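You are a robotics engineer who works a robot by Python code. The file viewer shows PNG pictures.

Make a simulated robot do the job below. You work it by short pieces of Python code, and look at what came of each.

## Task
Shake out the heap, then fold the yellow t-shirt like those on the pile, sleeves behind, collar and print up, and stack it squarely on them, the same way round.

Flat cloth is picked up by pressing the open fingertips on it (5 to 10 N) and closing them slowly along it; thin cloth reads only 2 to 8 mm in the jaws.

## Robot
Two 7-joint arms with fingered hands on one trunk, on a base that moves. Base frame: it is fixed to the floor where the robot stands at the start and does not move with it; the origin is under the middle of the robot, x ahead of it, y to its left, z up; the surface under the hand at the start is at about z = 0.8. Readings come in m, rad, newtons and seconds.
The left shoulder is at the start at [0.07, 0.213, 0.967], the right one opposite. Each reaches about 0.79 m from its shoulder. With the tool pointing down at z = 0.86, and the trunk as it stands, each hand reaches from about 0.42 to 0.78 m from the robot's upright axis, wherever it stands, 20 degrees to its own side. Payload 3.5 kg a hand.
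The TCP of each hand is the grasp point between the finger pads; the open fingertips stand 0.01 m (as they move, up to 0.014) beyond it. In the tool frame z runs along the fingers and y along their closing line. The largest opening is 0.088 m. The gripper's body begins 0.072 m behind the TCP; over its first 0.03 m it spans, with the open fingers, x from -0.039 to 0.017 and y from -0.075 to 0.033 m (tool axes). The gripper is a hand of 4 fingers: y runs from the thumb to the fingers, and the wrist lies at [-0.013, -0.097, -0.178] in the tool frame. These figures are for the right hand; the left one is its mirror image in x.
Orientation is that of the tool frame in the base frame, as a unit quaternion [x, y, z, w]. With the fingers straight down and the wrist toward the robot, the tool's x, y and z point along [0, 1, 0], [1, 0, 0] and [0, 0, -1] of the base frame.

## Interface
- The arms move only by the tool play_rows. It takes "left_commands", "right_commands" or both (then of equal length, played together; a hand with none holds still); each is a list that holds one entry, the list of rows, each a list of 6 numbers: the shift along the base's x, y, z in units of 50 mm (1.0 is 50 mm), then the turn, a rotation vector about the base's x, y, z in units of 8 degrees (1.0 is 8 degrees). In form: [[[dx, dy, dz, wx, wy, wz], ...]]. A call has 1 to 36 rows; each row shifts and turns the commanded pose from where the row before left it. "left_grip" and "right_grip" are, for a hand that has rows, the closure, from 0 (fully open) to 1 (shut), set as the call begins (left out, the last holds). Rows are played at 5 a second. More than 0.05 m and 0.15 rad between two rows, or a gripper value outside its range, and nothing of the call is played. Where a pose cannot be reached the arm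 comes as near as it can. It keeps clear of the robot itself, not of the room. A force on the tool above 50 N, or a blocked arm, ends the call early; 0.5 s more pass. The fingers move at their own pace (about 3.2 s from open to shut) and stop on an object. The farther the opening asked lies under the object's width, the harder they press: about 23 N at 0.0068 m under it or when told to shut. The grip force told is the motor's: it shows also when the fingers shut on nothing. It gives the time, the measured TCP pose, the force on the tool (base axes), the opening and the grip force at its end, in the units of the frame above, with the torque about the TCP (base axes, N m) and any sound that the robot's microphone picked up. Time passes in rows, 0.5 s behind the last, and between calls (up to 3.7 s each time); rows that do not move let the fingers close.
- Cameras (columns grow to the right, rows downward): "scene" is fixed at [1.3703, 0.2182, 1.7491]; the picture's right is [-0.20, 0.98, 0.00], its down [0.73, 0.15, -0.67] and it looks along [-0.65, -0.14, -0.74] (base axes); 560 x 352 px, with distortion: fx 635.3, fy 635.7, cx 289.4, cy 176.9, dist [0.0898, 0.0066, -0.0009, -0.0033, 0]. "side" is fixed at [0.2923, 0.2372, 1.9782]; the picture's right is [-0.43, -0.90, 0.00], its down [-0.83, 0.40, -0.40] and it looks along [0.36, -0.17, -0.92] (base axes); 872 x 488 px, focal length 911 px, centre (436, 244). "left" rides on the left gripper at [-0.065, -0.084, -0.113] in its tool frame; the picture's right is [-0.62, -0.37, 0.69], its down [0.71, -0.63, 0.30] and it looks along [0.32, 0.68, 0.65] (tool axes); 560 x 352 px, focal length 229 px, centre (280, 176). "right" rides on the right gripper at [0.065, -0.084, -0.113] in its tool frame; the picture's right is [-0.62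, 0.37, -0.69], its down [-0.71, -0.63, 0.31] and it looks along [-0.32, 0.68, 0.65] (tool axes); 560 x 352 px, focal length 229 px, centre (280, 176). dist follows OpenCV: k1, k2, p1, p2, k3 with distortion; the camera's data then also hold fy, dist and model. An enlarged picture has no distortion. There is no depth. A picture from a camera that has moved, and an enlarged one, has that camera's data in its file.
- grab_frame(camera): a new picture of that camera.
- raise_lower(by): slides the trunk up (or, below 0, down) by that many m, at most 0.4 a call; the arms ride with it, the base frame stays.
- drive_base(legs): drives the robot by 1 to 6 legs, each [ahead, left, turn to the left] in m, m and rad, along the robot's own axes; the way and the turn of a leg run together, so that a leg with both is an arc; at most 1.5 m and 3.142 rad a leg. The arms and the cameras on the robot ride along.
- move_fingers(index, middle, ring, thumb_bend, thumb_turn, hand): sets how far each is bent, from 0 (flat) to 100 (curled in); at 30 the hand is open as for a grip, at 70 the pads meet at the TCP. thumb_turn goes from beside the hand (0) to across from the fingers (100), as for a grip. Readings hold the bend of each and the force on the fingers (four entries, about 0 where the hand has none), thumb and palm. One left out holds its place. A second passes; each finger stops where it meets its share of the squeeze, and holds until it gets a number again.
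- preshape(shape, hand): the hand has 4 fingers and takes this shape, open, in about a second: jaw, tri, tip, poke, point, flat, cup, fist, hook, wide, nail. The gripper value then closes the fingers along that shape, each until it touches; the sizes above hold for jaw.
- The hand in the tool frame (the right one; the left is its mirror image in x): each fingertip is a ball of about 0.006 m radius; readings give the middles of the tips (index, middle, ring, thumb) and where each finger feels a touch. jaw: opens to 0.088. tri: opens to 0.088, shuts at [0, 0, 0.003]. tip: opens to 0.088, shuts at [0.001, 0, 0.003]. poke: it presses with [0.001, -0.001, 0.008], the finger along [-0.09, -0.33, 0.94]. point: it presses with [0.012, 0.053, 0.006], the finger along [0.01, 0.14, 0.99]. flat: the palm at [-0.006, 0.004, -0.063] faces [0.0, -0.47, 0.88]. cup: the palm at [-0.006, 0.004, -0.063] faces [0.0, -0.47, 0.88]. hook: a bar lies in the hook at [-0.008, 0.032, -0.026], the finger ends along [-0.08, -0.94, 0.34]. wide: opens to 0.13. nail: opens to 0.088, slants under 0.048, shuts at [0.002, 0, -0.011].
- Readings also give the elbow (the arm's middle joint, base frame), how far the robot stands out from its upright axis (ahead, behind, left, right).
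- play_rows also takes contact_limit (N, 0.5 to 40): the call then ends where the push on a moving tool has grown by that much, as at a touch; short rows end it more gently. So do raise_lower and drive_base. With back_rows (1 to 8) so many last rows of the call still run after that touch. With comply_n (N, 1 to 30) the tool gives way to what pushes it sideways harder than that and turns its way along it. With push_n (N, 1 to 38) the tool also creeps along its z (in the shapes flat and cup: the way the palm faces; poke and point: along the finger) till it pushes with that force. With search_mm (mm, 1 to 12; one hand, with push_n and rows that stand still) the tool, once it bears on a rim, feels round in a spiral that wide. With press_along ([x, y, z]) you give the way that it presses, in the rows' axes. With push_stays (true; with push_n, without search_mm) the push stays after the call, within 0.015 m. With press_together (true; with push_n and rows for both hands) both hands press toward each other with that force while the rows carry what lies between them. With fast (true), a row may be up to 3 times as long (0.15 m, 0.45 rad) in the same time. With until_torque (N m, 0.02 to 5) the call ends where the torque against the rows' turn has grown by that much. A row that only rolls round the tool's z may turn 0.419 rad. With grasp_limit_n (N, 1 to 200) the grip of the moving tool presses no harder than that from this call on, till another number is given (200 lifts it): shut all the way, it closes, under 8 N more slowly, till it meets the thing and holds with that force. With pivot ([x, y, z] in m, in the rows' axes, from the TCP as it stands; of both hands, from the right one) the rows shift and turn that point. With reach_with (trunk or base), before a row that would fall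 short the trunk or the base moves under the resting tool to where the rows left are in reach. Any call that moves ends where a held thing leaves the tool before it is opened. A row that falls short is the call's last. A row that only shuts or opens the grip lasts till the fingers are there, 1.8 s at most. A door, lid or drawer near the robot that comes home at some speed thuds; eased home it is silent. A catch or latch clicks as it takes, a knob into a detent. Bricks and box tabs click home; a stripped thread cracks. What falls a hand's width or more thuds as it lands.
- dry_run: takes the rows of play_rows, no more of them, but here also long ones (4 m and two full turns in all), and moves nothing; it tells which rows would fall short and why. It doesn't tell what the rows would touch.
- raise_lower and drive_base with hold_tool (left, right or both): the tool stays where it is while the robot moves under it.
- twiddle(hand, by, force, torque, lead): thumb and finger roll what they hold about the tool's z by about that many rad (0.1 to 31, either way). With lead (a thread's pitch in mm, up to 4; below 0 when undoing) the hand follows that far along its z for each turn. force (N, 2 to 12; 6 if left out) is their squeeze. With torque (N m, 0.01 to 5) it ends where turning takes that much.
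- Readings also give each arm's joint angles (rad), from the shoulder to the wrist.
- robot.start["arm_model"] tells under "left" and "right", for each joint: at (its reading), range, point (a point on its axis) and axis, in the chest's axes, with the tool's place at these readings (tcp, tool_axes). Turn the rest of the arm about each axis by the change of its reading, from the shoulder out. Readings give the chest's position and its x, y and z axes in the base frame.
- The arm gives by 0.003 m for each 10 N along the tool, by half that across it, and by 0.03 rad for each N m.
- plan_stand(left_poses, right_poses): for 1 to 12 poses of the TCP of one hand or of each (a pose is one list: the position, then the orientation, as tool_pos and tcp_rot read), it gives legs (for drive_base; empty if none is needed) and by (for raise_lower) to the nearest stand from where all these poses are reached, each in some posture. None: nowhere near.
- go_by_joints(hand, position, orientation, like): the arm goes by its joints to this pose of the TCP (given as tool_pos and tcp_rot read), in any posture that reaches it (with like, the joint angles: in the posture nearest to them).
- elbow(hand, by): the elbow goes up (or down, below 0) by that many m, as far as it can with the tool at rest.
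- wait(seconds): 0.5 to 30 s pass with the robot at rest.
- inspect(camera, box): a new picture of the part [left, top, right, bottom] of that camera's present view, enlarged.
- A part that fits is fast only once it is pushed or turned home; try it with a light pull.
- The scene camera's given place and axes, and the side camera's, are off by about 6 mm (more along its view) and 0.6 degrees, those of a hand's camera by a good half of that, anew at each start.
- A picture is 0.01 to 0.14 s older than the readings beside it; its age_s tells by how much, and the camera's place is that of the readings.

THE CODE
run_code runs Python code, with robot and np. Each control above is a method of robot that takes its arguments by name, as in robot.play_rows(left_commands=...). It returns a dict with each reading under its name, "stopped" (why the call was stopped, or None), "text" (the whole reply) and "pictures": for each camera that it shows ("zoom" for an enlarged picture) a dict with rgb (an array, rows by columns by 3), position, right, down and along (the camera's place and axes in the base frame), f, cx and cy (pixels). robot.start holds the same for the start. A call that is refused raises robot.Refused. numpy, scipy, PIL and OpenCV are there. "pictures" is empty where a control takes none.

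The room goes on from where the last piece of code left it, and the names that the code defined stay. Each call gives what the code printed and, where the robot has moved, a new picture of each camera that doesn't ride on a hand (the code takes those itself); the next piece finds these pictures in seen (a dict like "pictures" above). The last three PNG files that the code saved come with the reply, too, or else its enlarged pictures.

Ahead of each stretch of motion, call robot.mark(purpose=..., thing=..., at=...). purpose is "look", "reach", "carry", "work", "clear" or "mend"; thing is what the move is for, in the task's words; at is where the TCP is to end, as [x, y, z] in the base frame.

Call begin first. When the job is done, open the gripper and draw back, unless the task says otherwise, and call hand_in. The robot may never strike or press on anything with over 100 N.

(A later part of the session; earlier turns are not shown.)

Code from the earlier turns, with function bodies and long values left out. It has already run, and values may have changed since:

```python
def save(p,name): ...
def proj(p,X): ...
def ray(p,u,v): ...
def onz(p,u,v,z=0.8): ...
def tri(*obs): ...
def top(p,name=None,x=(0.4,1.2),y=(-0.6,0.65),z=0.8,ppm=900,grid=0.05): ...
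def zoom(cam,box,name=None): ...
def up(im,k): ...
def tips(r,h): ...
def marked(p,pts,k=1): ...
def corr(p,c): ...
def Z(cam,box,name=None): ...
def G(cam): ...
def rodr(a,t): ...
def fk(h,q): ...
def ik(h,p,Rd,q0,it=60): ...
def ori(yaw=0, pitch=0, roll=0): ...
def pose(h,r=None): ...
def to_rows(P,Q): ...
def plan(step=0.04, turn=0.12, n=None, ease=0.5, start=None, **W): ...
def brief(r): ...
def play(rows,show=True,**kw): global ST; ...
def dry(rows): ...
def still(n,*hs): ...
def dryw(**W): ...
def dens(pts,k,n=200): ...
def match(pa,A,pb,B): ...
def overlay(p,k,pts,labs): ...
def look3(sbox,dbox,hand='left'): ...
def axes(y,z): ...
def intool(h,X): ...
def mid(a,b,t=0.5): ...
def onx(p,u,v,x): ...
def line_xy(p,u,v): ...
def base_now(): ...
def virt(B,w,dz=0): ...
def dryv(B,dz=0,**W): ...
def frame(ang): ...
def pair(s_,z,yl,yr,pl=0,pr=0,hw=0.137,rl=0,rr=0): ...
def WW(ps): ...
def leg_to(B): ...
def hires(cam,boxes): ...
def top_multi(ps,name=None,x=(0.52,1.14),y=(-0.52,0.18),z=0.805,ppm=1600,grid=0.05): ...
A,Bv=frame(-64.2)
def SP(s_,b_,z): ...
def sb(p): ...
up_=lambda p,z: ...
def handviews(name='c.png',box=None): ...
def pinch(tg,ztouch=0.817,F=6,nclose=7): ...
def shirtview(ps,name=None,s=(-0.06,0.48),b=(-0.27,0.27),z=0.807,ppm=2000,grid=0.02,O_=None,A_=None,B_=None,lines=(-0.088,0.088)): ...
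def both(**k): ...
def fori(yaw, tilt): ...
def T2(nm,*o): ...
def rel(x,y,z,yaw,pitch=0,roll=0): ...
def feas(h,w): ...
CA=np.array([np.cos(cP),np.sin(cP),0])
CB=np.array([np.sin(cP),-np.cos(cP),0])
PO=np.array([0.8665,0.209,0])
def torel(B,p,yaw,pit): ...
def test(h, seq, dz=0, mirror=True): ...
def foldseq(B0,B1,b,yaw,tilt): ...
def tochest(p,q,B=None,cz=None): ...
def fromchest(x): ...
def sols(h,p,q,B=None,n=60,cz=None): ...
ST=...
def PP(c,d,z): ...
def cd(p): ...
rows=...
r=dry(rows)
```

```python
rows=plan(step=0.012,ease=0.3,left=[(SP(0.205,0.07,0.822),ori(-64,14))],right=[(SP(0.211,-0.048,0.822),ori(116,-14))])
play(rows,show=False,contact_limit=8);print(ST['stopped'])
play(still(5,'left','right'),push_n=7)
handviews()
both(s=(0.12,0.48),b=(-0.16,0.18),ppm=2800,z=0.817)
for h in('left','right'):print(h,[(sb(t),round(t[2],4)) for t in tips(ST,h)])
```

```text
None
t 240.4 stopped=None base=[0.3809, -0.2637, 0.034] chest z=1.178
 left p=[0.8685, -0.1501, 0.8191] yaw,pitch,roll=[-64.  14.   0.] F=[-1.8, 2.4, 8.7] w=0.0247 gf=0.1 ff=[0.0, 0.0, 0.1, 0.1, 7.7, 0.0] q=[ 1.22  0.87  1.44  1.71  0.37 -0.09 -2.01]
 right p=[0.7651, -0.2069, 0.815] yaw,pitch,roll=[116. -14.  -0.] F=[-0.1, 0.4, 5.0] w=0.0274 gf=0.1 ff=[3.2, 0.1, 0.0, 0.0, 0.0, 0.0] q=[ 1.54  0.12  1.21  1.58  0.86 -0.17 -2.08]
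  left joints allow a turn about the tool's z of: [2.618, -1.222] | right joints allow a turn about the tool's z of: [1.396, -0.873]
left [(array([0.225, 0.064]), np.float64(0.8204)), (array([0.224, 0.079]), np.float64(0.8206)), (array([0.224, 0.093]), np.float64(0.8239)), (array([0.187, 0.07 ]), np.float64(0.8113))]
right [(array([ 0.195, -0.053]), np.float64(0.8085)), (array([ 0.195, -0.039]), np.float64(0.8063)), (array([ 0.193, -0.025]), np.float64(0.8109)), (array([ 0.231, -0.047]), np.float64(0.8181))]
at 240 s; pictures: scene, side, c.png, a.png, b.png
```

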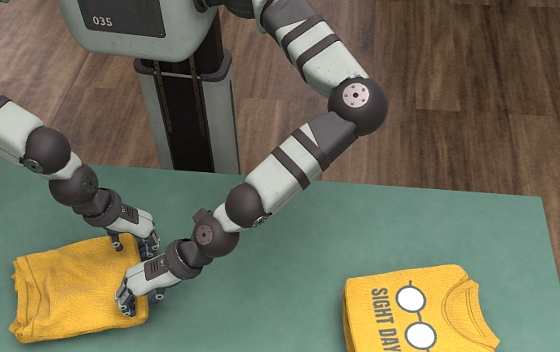

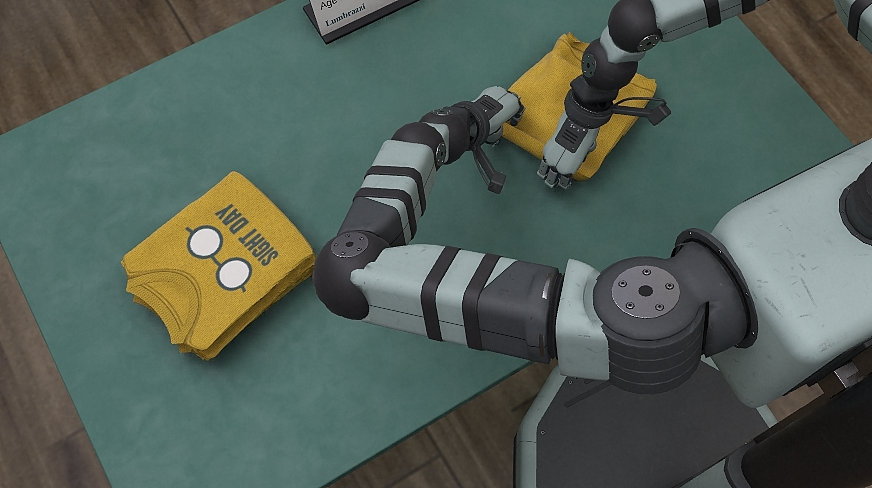

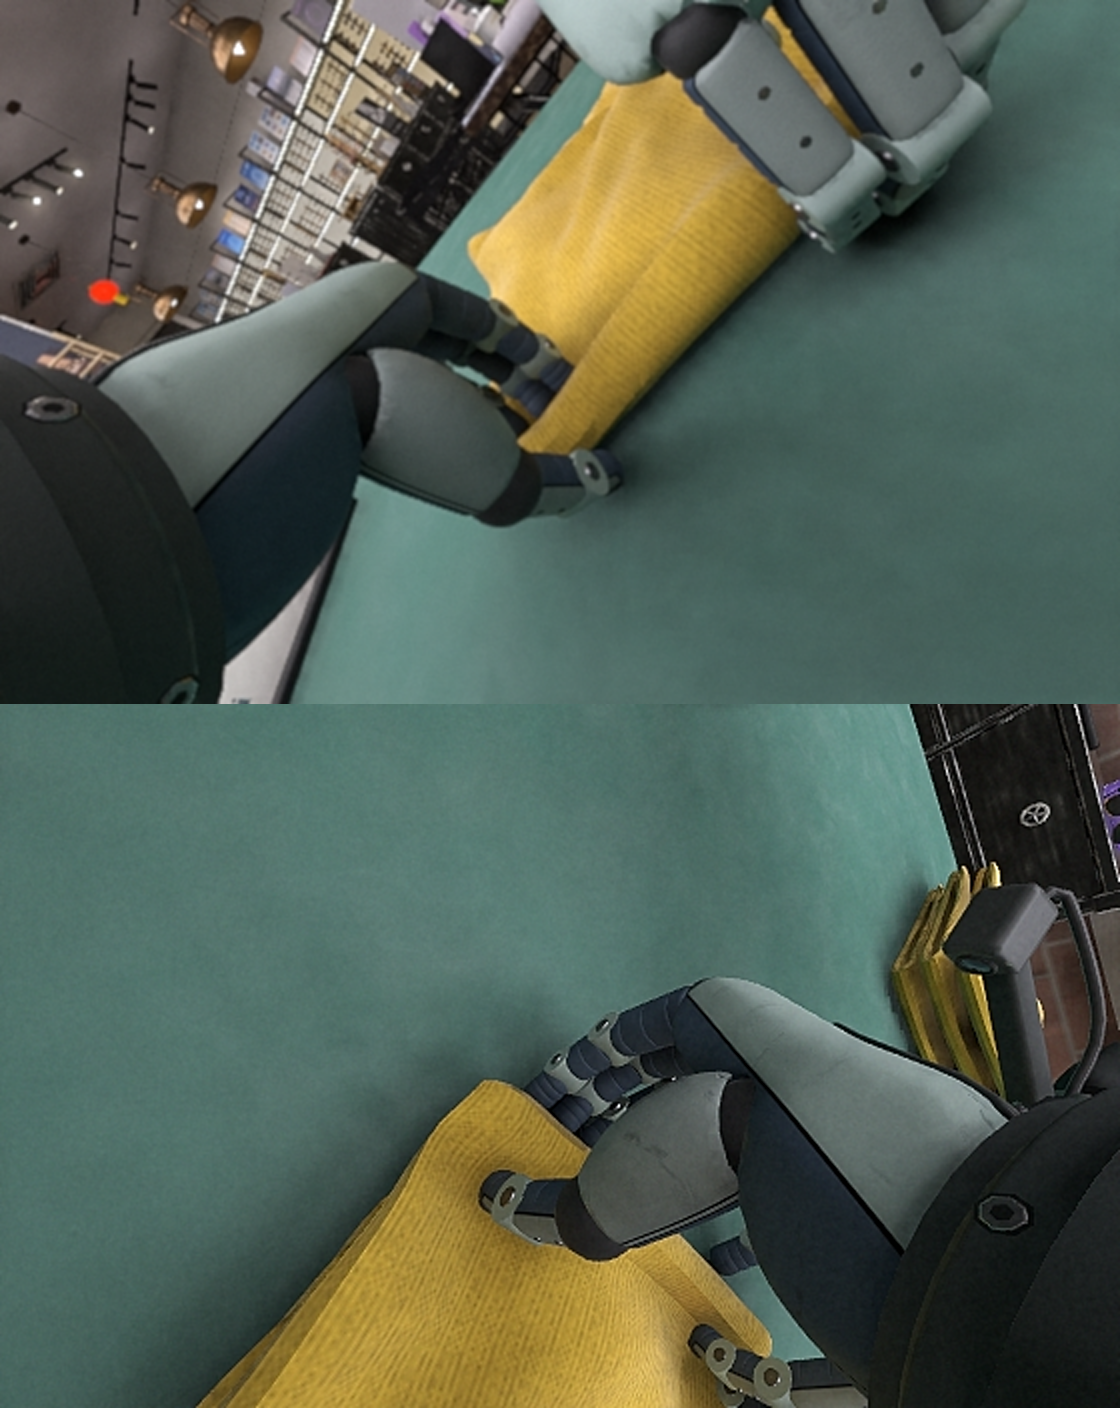

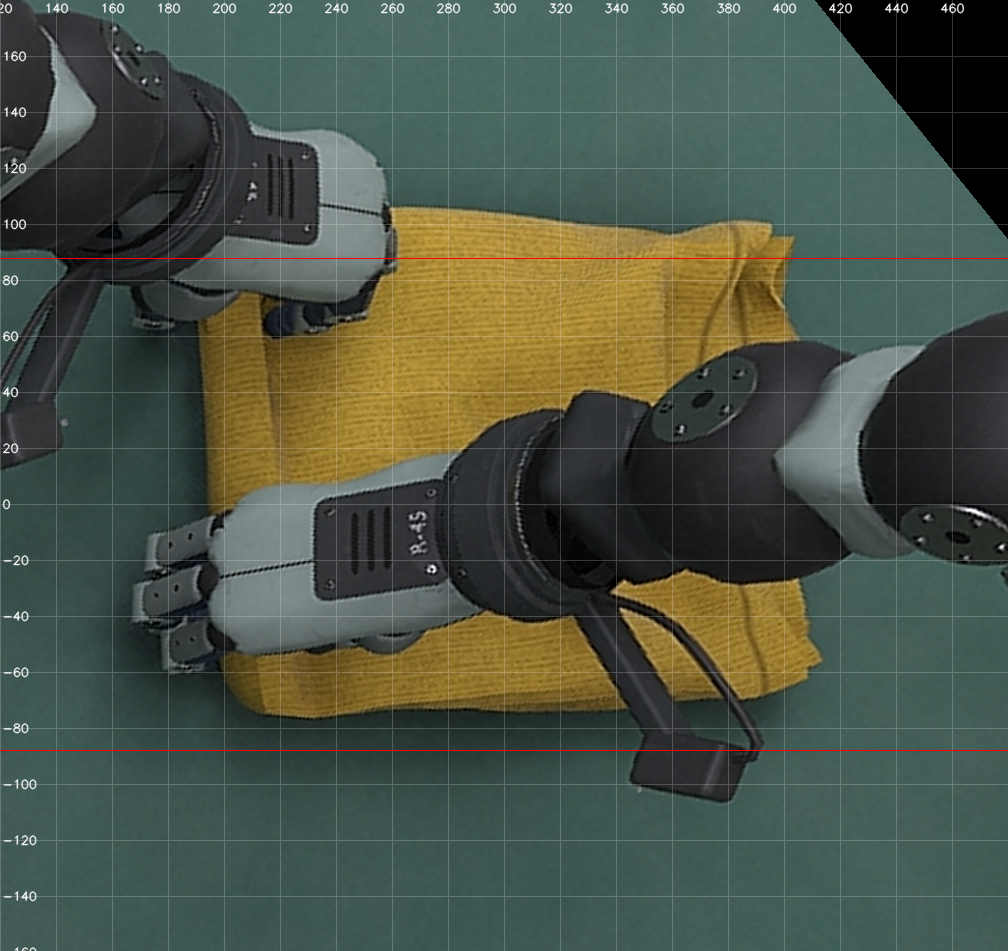

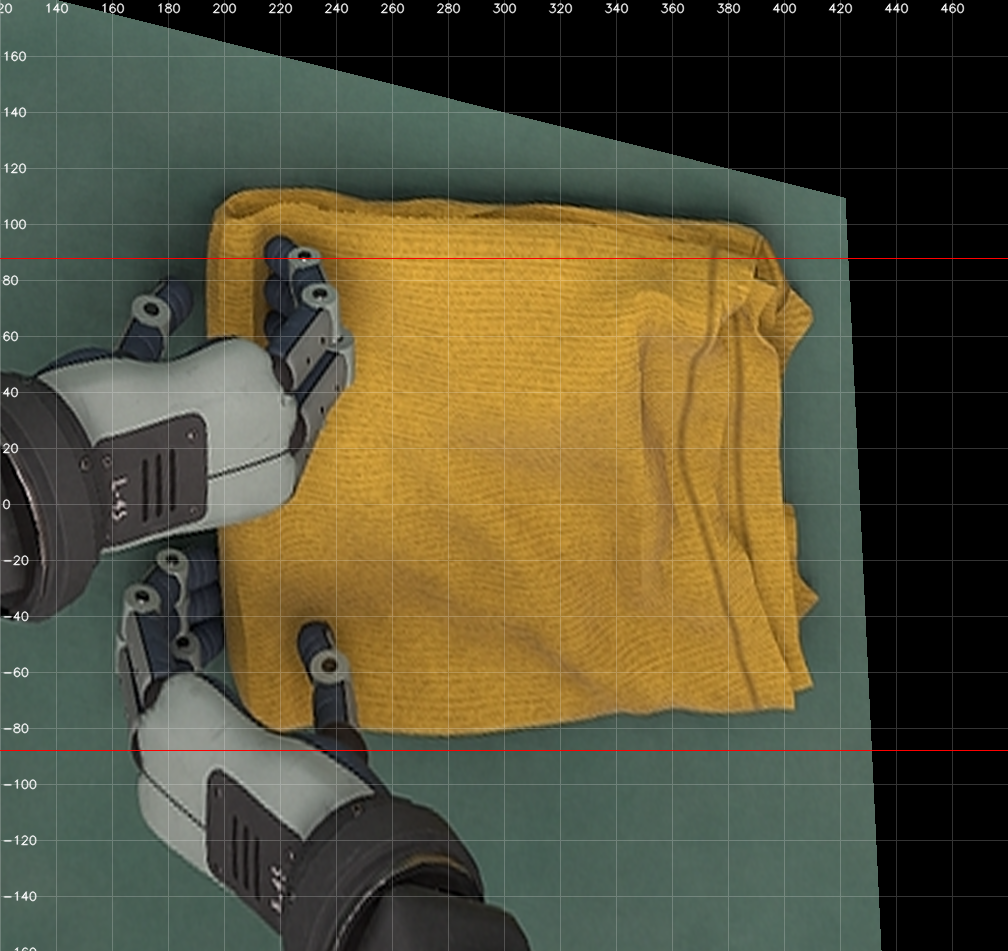

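```python
play(still(7,'left','right'),push_n=7,left_grip=1.0,right_grip=1.0)
for h in('left','right'):print(h,ST[h+'_fingertips'],sb(pose(h)[0]))
handviews('d.png')
if min(ST['left_gripper_force'],ST['right_gripper_force'])>21:
    robot.mark(purpose='carry',thing='folded yellow t-shirt',at=list(SP(0.225,-0.048,0.875)))
    pl=pose('left')[0];pr=pose('right')[0]
    rows=plan(step=0.015,left=[(pl+[0,0,0.02],ori(-64,14)),(up_(pl+0.008*A,0.875),ori(-64,12))],right=[(pr+[0,0,0.02],ori(116,-14)),(up_(pr+0.008*A,0.872),ori(116,-12))])
    play(rows)
handviews()
shirtview([G('scene'),Z('scene',[0,170,290,352])],'b.png',s=(0.12,0.48),b=(-0.16,0.18),ppm=2800,z=0.817)
```

```text
t 243.3 stopped=None base=[0.3809, -0.2637, 0.034] chest z=1.178
 left p=[0.8694, -0.1525, 0.8199] yaw,pitch,roll=[-64.  14.   0.] F=[0.2, -0.7, 7.3] w=0.0004 gf=22.4 ff=[0.0, 0.1, 0.1, 0.0, 0.1, 0.0] q=[ 1.22  0.87  1.44  1.7   0.37 -0.09 -2.01]
 right p=[0.7658, -0.2077, 0.8132] yaw,pitch,roll=[116. -14.  -0.] F=[-0.4, 0.4, 7.4] w=0.0 gf=22.7 ff=[0.1, 0.0, 0.0, 0.0, 0.0, 0.0] q=[ 1.54  0.12  1.21  1.58  0.86 -0.16 -2.09]
  left joints allow a turn about the tool's z of: [2.618, -1.222] | right joints allow a turn about the tool's z of: [1.396, -0.873]
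left [[-0.0062, 0.0078, 0.0041], [0.0098, 0.0077, 0.0028], [0.0224, 0.0021, 0.001], [-0.0017, -0.0065, 0.0028]] [0.208 0.07 ]
right [[0.0051, -0.0004, 0.0017], [-0.0094, -0.0006, 0.0043], [-0.0237, 0.0004, 0.0001], [-0.0006, -0.0156, 0.0026]] [ 0.213 -0.048]
t 245.0 stopped=None base=[0.3809, -0.2637, 0.034] chest z=1.178
 left p=[0.8721, -0.1579, 0.8707] yaw,pitch,roll=[-64.  12.  -0.] F=[-0.5, -0.4, 0.0] w=0.0004 gf=23.1 ff=[0.0, 0.0, 0.0, 0.0, 0.0, 0.0] q=[ 1.37  0.88  1.46  1.79  0.52 -0.06 -1.87]
 right p=[0.7695, -0.2153, 0.8696] yaw,pitch,roll=[116. -12.   0.] F=[0.3, 0.1, -0.2] w=0.0 gf=22.6 ff=[0.1, 0.0, 0.1, 0.0, 0.1, 0.0] q=[ 1.66  0.2   1.27  1.68  0.89 -0.26 -2.03]
  left joints allow a turn about the tool's z of: [2.443, -1.222] | right joints allow a turn about the tool's z of: [1.92, -1.047]
at 245 s; pictures: scene, side, d.png, c.png, b.png
```

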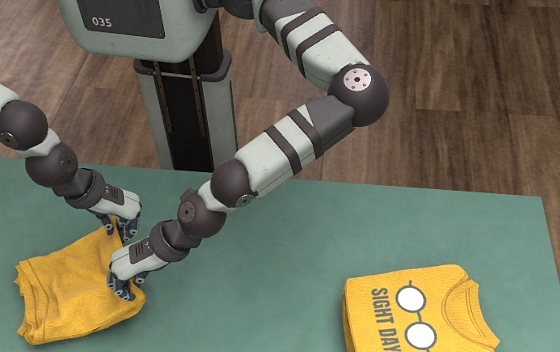

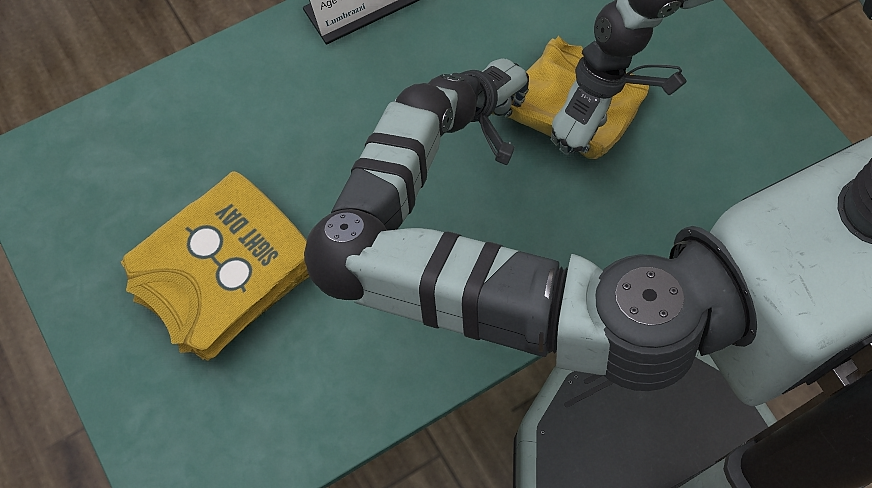

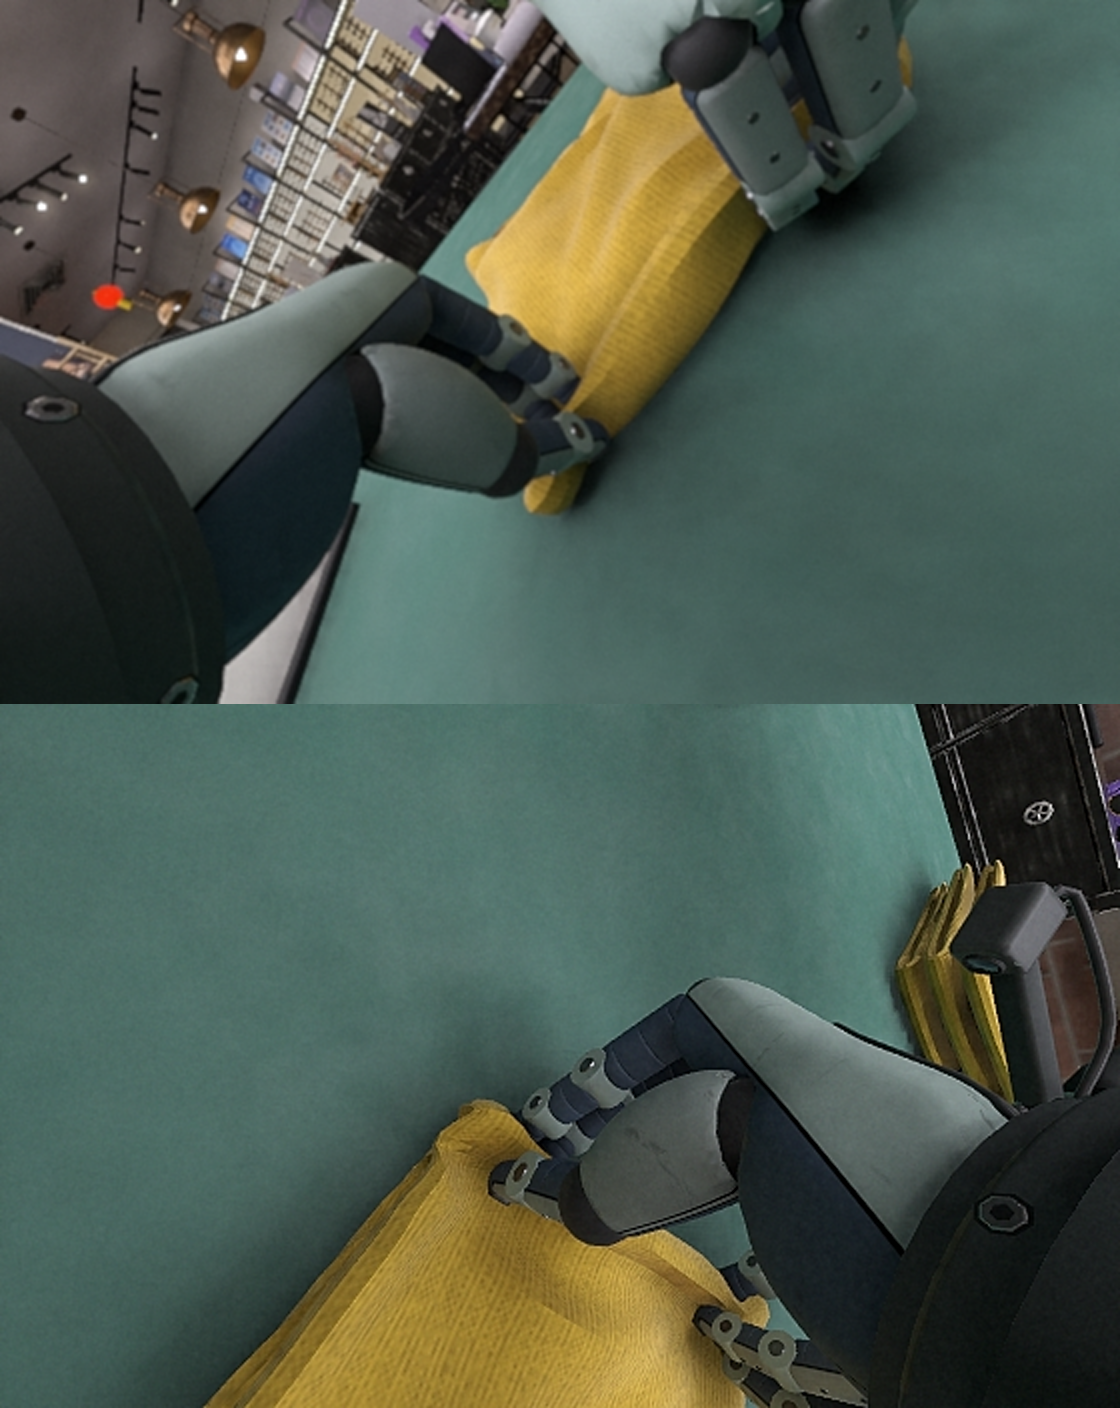

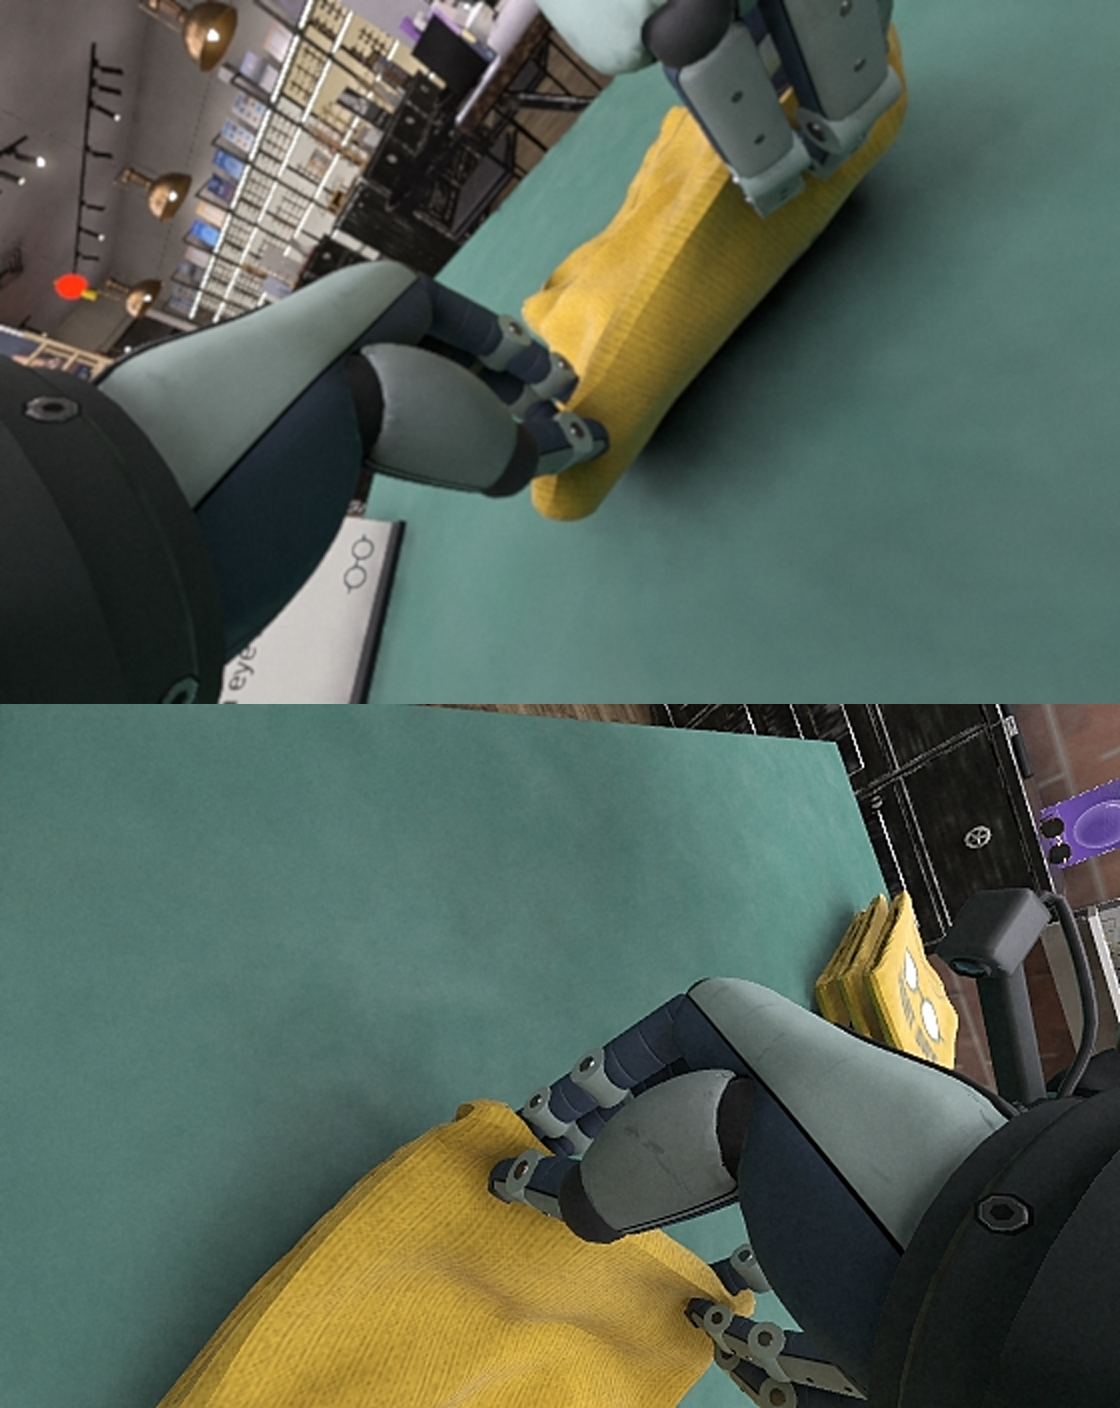

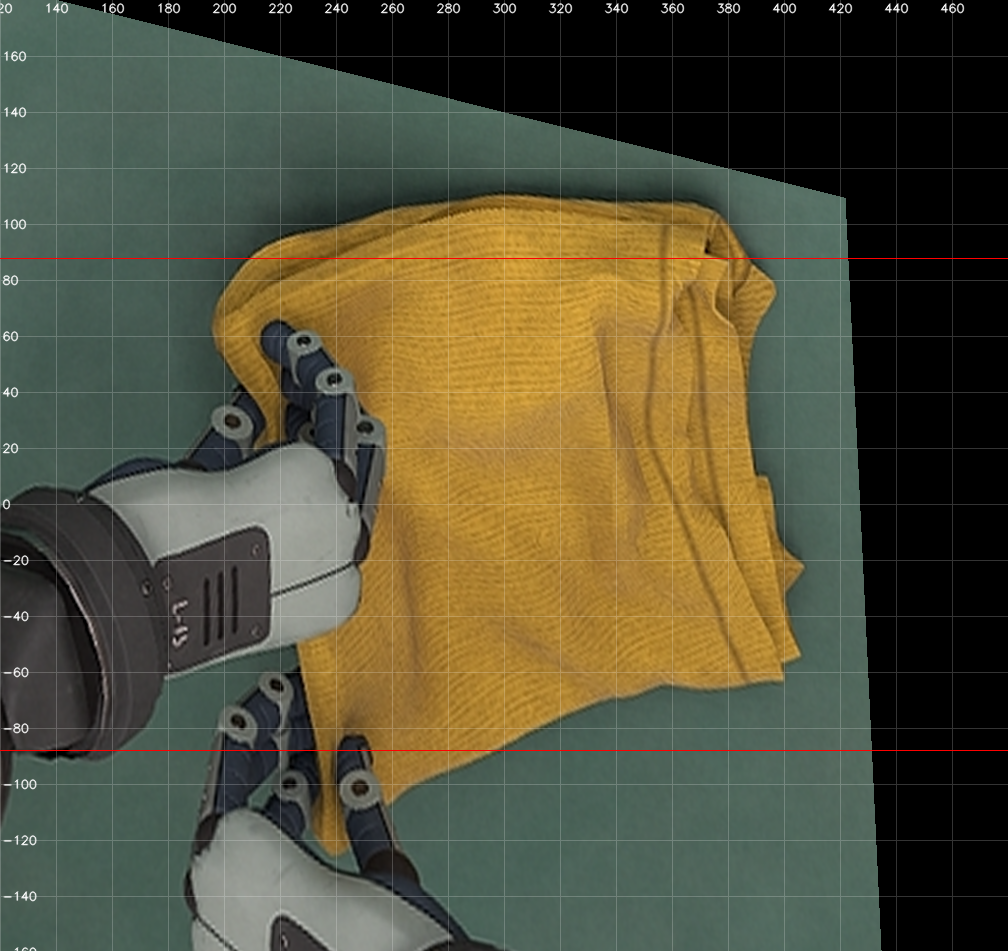

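```python
rows=plan(step=0.022,left=[(SP(0.245,0.071,0.95),ori(-64,6)),(SP(0.27,0.071,1.02),ori(-64,1)),(SP(0.262,0.071,1.09),ori(-64,0))],right=[(SP(0.242,-0.048,0.946),ori(116,-6)),(SP(0.263,-0.048,1.015),ori(116,-1)),(SP(0.254,-0.048,1.085),ori(116,0))])
r=dry(rows)
if 'fall short' not in r['text']:
    robot.mark(purpose='carry',thing='folded yellow t-shirt',at=list(SP(0.254,-0.048,1.085)))
    play(rows)
handviews()
z1=Z('side',[480,0,720,200],'a.png');z2=Z('scene',[0,160,240,352],'b.png')
```

```text
DRY 13 every row is in reach
left fingertips at the last pose, as now bent (base frame): [[0.892, -0.211, 1.086], [0.905, -0.203, 1.087], [0.916, -0.193, 1.089], [0.889, -0.195, 1.088]]
right fingertips at the last pose, as now bent (base frame): [[0.779, -0.248, 1.081], [0.791, -0.242, 1.08], [0.805, -0.235, 1.083], [0.79, -0.258, 1.081]]
t 248.1 stopped=None base=[0.3809, -0.2637, 0.034] chest z=1.177
 left p=[0.8939, -0.2006, 1.0897] yaw,pitch,roll=[-64.   0.   0.] F=[-0.5, 0.0, -0.3] w=0.0 gf=22.9 ff=[0.1, 0.0, 0.0, 0.1, 0.1, 0.0] q=[ 1.91  0.58  1.62  1.61  1.12 -0.31 -1.5 ]
 right p=[0.7835, -0.2456, 1.0843] yaw,pitch,roll=[116.  -0.   0.] F=[0.9, 0.3, -0.1] w=0.0 gf=22.7 ff=[0.1, 0.0, 0.0, 0.0, 0.0, 0.0] q=[ 1.97  0.43  1.55  1.7   1.04 -0.75 -1.97]
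  left joints allow a turn about the tool's z of: [1.92, -1.047] | right joints allow a turn about the tool's z of: [2.793, -1.396]
at 249 s; pictures: scene, side, c.png, a.png, b.png
```

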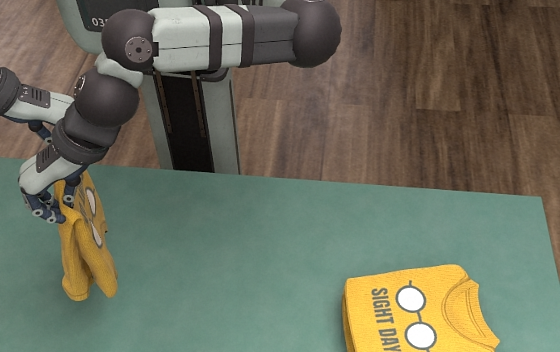

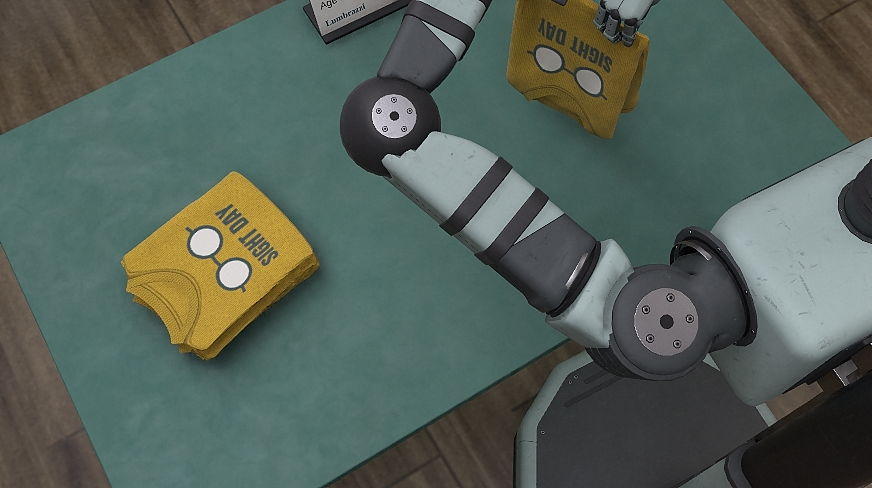

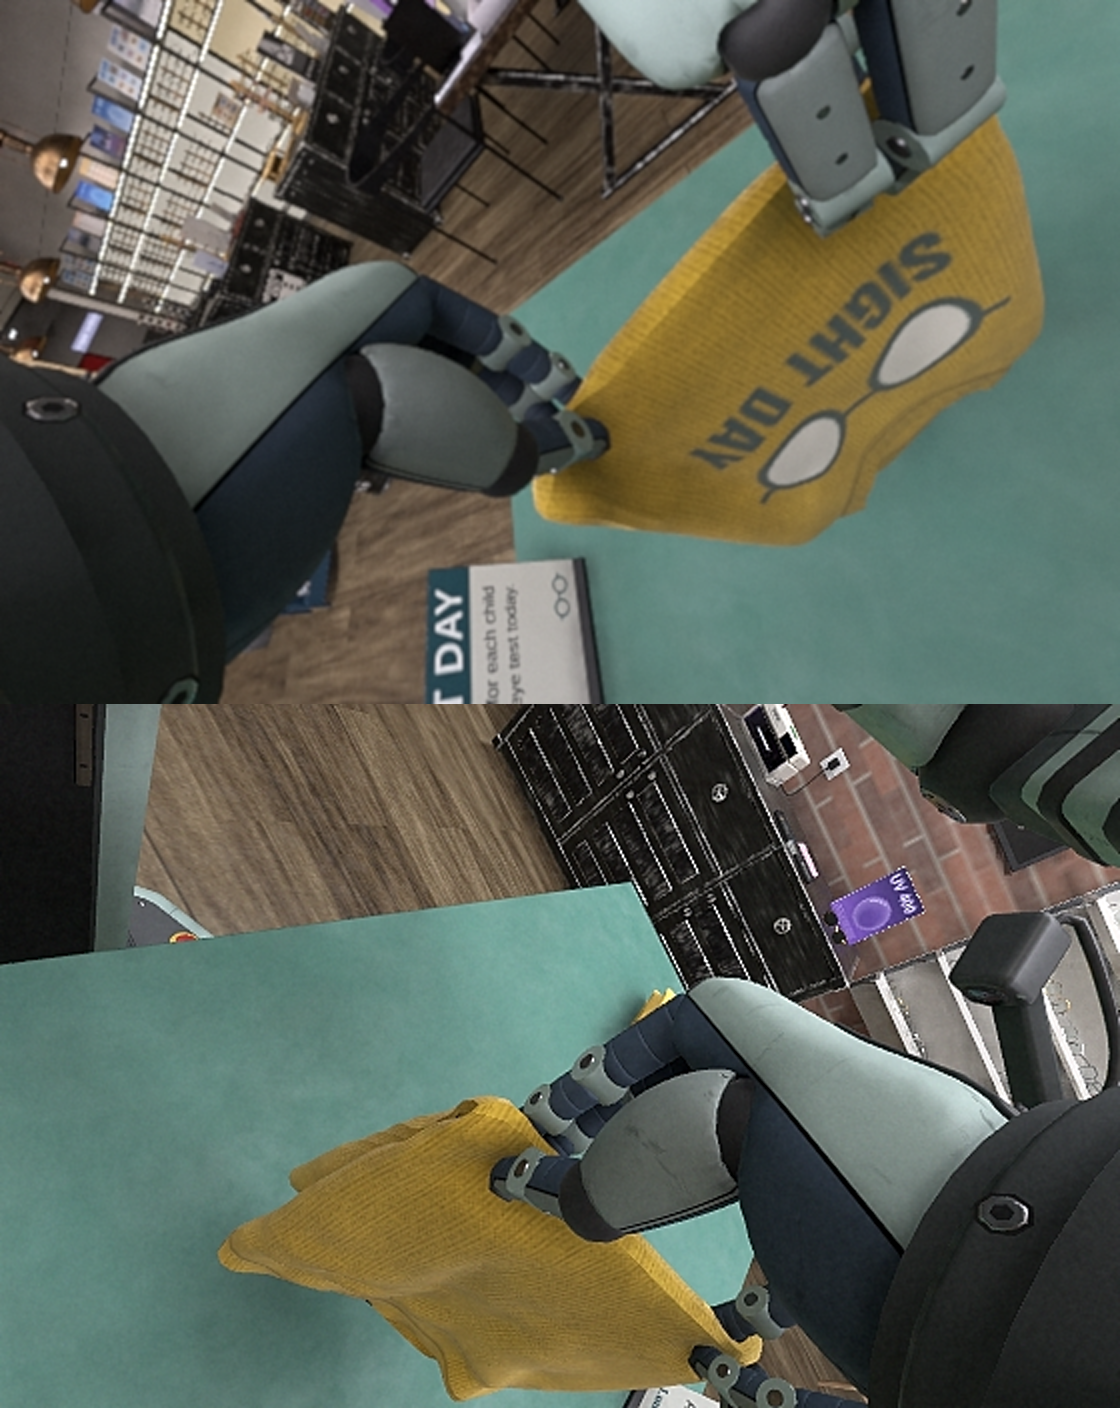

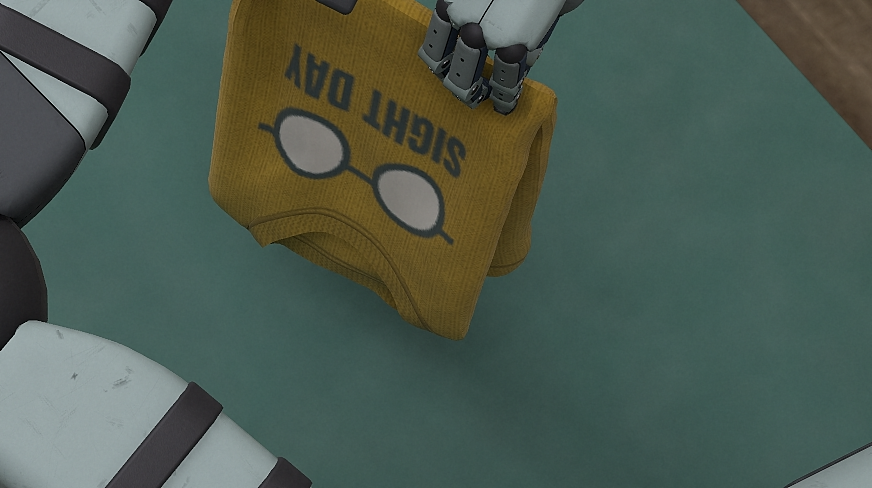

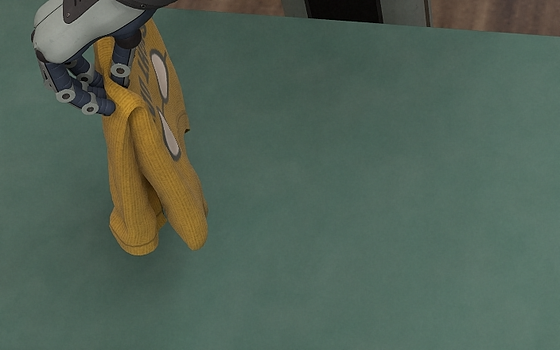

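```python
pL=G('left');pR=G('right')
def T(*obs):
    Am=np.zeros((3,3));bb=np.zeros(3);L=[]
    for p,uv in obs:
        d=np.array(ray(p,*uv));d=d/np.linalg.norm(d);o=np.array(p['position']);M=np.eye(3)-np.outer(d,d);Am+=M;bb+=M@o;L.append((o,M))
    X=np.linalg.solve(Am,bb);return X,max(np.linalg.norm(M@(X-o)) for o,M in L)
for n,obs in dict(far_sh=[(z1,(211,196)),(z2,(197,250)),(pL,(405,272))],lensF=[(z1,(312,143)),(pL,(401,224)),(z2,(171,140))],lensN=[(z1,(411,200)),(pL,(461,171.5)),(z2,(160,75))],near_sh=[(z1,(463,338)),(pL,(520,166)),(pR,(146,240))],tipF=[(z1,(264,246)),(pL,(433,252))],hemN=[(z1,(520,270)),(pR,(110,276))],hemF=[(z2,(135,254)),(pR,(228,347))]).items():
    X,e=T(*obs);print(n,sb(X),round(X[2],3),round(e,4))
```

```text
far_sh [0.241 0.091] 0.875 0.0053
lensF [0.247 0.039] 0.97 0.0087
lensN [ 0.248 -0.026] 0.979 0.007
near_sh [ 0.255 -0.074] 0.877 0.0047
tipF [0.242 0.051] 0.861 0.005
hemN [ 0.306 -0.074] 0.883 0.0009
hemF [0.295 0.094] 0.892 0.0052
at 249 s; pictures: none, as the robot has not moved
```

```python
YL=-71.3;YR=108.7
def lay(c,z,t,dz=0.005,dc=0.008,dd=0):
    return (PP(c,0.059+dd,z),ori(YL,-t)),(PP(c+dc,-0.060+dd,z-dz),ori(YR,t))
seq=[lay(0.24,1.115,18),lay(0.24,1.05,22),lay(0.20,1.04,24),lay(0.15,1.025,26),lay(0.10,0.985,28,0.003,0.01),lay(0.05,0.94,30,0.0,0.012),lay(-0.005,0.882,30,-0.002,0.012)]
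for B2 in([0.40,0.10,16],[0.40,0.11,20],[0.41,0.10,18],[0.42,0.11,16],[0.42,0.09,20]):
    print(np.round(np.hypot(B2[0]-0.523,B2[1]-0.465),3),end=' ')
    dryv(B2,left=[a for a,b in seq],right=[b for a,b in seq])
```

```text
0.385 DRYV [0.4, 0.1, 16] every row is in reach
0.376 DRYV [0.4, 0.11, 20] left hand would fall short: row 7 (row 7: joint 2 at its end (1 is at the shoulder); short by 0.021 m and 0.0 rad; no clear posture reaches the last pose from here; it does with the base 0.0 m ahead and -0.1 to the left; it does with the tool turned by [-0.524, 0.0, 0.0] rad about the base axes; with reach_with the robot looks for a place from which the rows are in reach)
0.382 DRYV [0.41, 0.1, 18] every row is in reach
0.37 DRYV [0.42, 0.11, 16] every row is in reach
0.389 DRYV [0.42, 0.09, 20] every row is in reach
at 249 s; pictures: scene, side
```

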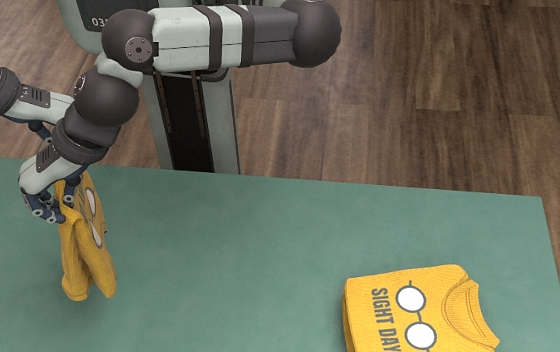

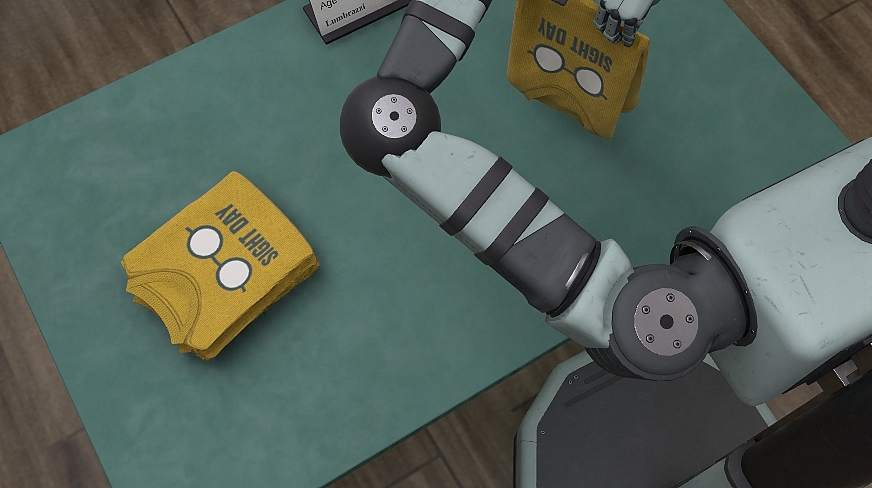

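```python
B2=[0.405,0.095,16]
a,b=lay(0.235,1.115,18)
va=virt(B2,[a])[0];vb=virt(B2,[b])[0]
pl,ql=pose('left');pr,qr=pose('right')
rows=plan(step=0.025,turn=0.07,left=[(up_((pl+va[0])/2,1.11),mid(ql,va[1])),va],right=[(up_((pr+vb[0])/2,1.105),mid(qr,vb[1])),vb])
r=dry(rows)
if 'fall short' not in r['text']:
    robot.mark(purpose='carry',thing='folded yellow t-shirt',at=list(b[0]))
    play(rows)
    if not ST['stopped']:
        ST=robot.drive_base(legs=[leg_to(B2)]);brief(ST)
    print(cd(pose('left')[0]),cd(pose('right')[0]),base_now())
    handviews()
    z1=Z('side',[40,150,360,400],'a.png');z2=Z('scene',[320,150,560,352],'b.png')
```

```text
DRY 10 every row is in reach
left fingertips at the last pose, as now bent (base frame): [[0.896, -0.038, 1.109], [0.91, -0.036, 1.11], [0.924, -0.03, 1.114], [0.898, -0.024, 1.115]]
right fingertips at the last pose, as now bent (base frame): [[0.776, -0.032, 1.107], [0.79, -0.03, 1.105], [0.805, -0.03, 1.109], [0.783, -0.045, 1.103]]
t 252.5 stopped=None base=[0.3809, -0.2637, 0.034] chest z=1.177
 left p=[0.9015, -0.0312, 1.1147] yaw,pitch,roll=[-85. -18.  -0.] F=[0.2, 0.2, -0.3] w=0.0 gf=23.0 ff=[0.1, 0.1, 0.0, 0.0, 0.1, 0.0] q=[ 2.32  0.43  0.85  1.19  1.21 -1.   -2.32]
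 right p=[0.7817, -0.033, 1.1099] yaw,pitch,roll=[94. 18. -0.] F=[0.5, 0.0, 0.2] w=0.0 gf=22.2 ff=[0.0, 0.0, 0.0, 0.0, 0.0, 0.0] q=[ 1.8   0.05  1.7   1.5   0.74 -0.26 -1.49]
  left joints allow a turn about the tool's z of: [1.222, -1.047] | right joints allow a turn about the tool's z of: [1.571, -1.047]
t 255.1 stopped=None base=[0.4009, 0.0961, 0.278] chest z=1.177
 left p=[0.8476, 0.4503, 1.1151] yaw,pitch,roll=[-71. -18.  -0.] F=[-0.2, 0.2, -0.2] w=0.0 gf=22.9 ff=[0.0, 0.0, 0.1, 0.1, 0.1, 0.1] q=[ 2.32  0.43  0.85  1.2   1.21 -0.99 -2.31]
 right p=[0.732, 0.4199, 1.1104] yaw,pitch,roll=[108.  18.  -0.] F=[0.7, -0.1, -0.1] w=0.0 gf=22.8 ff=[0.0, 0.1, 0.0, 0.0, 0.0, 0.0] q=[ 1.8   0.06  1.7   1.5   0.74 -0.26 -1.49]
  
[0.2346 0.0595] [ 0.2429 -0.0598] [ 0.4045  0.0976 15.932 ]
at 256 s; pictures: scene, side, c.png, a.png, b.png
```

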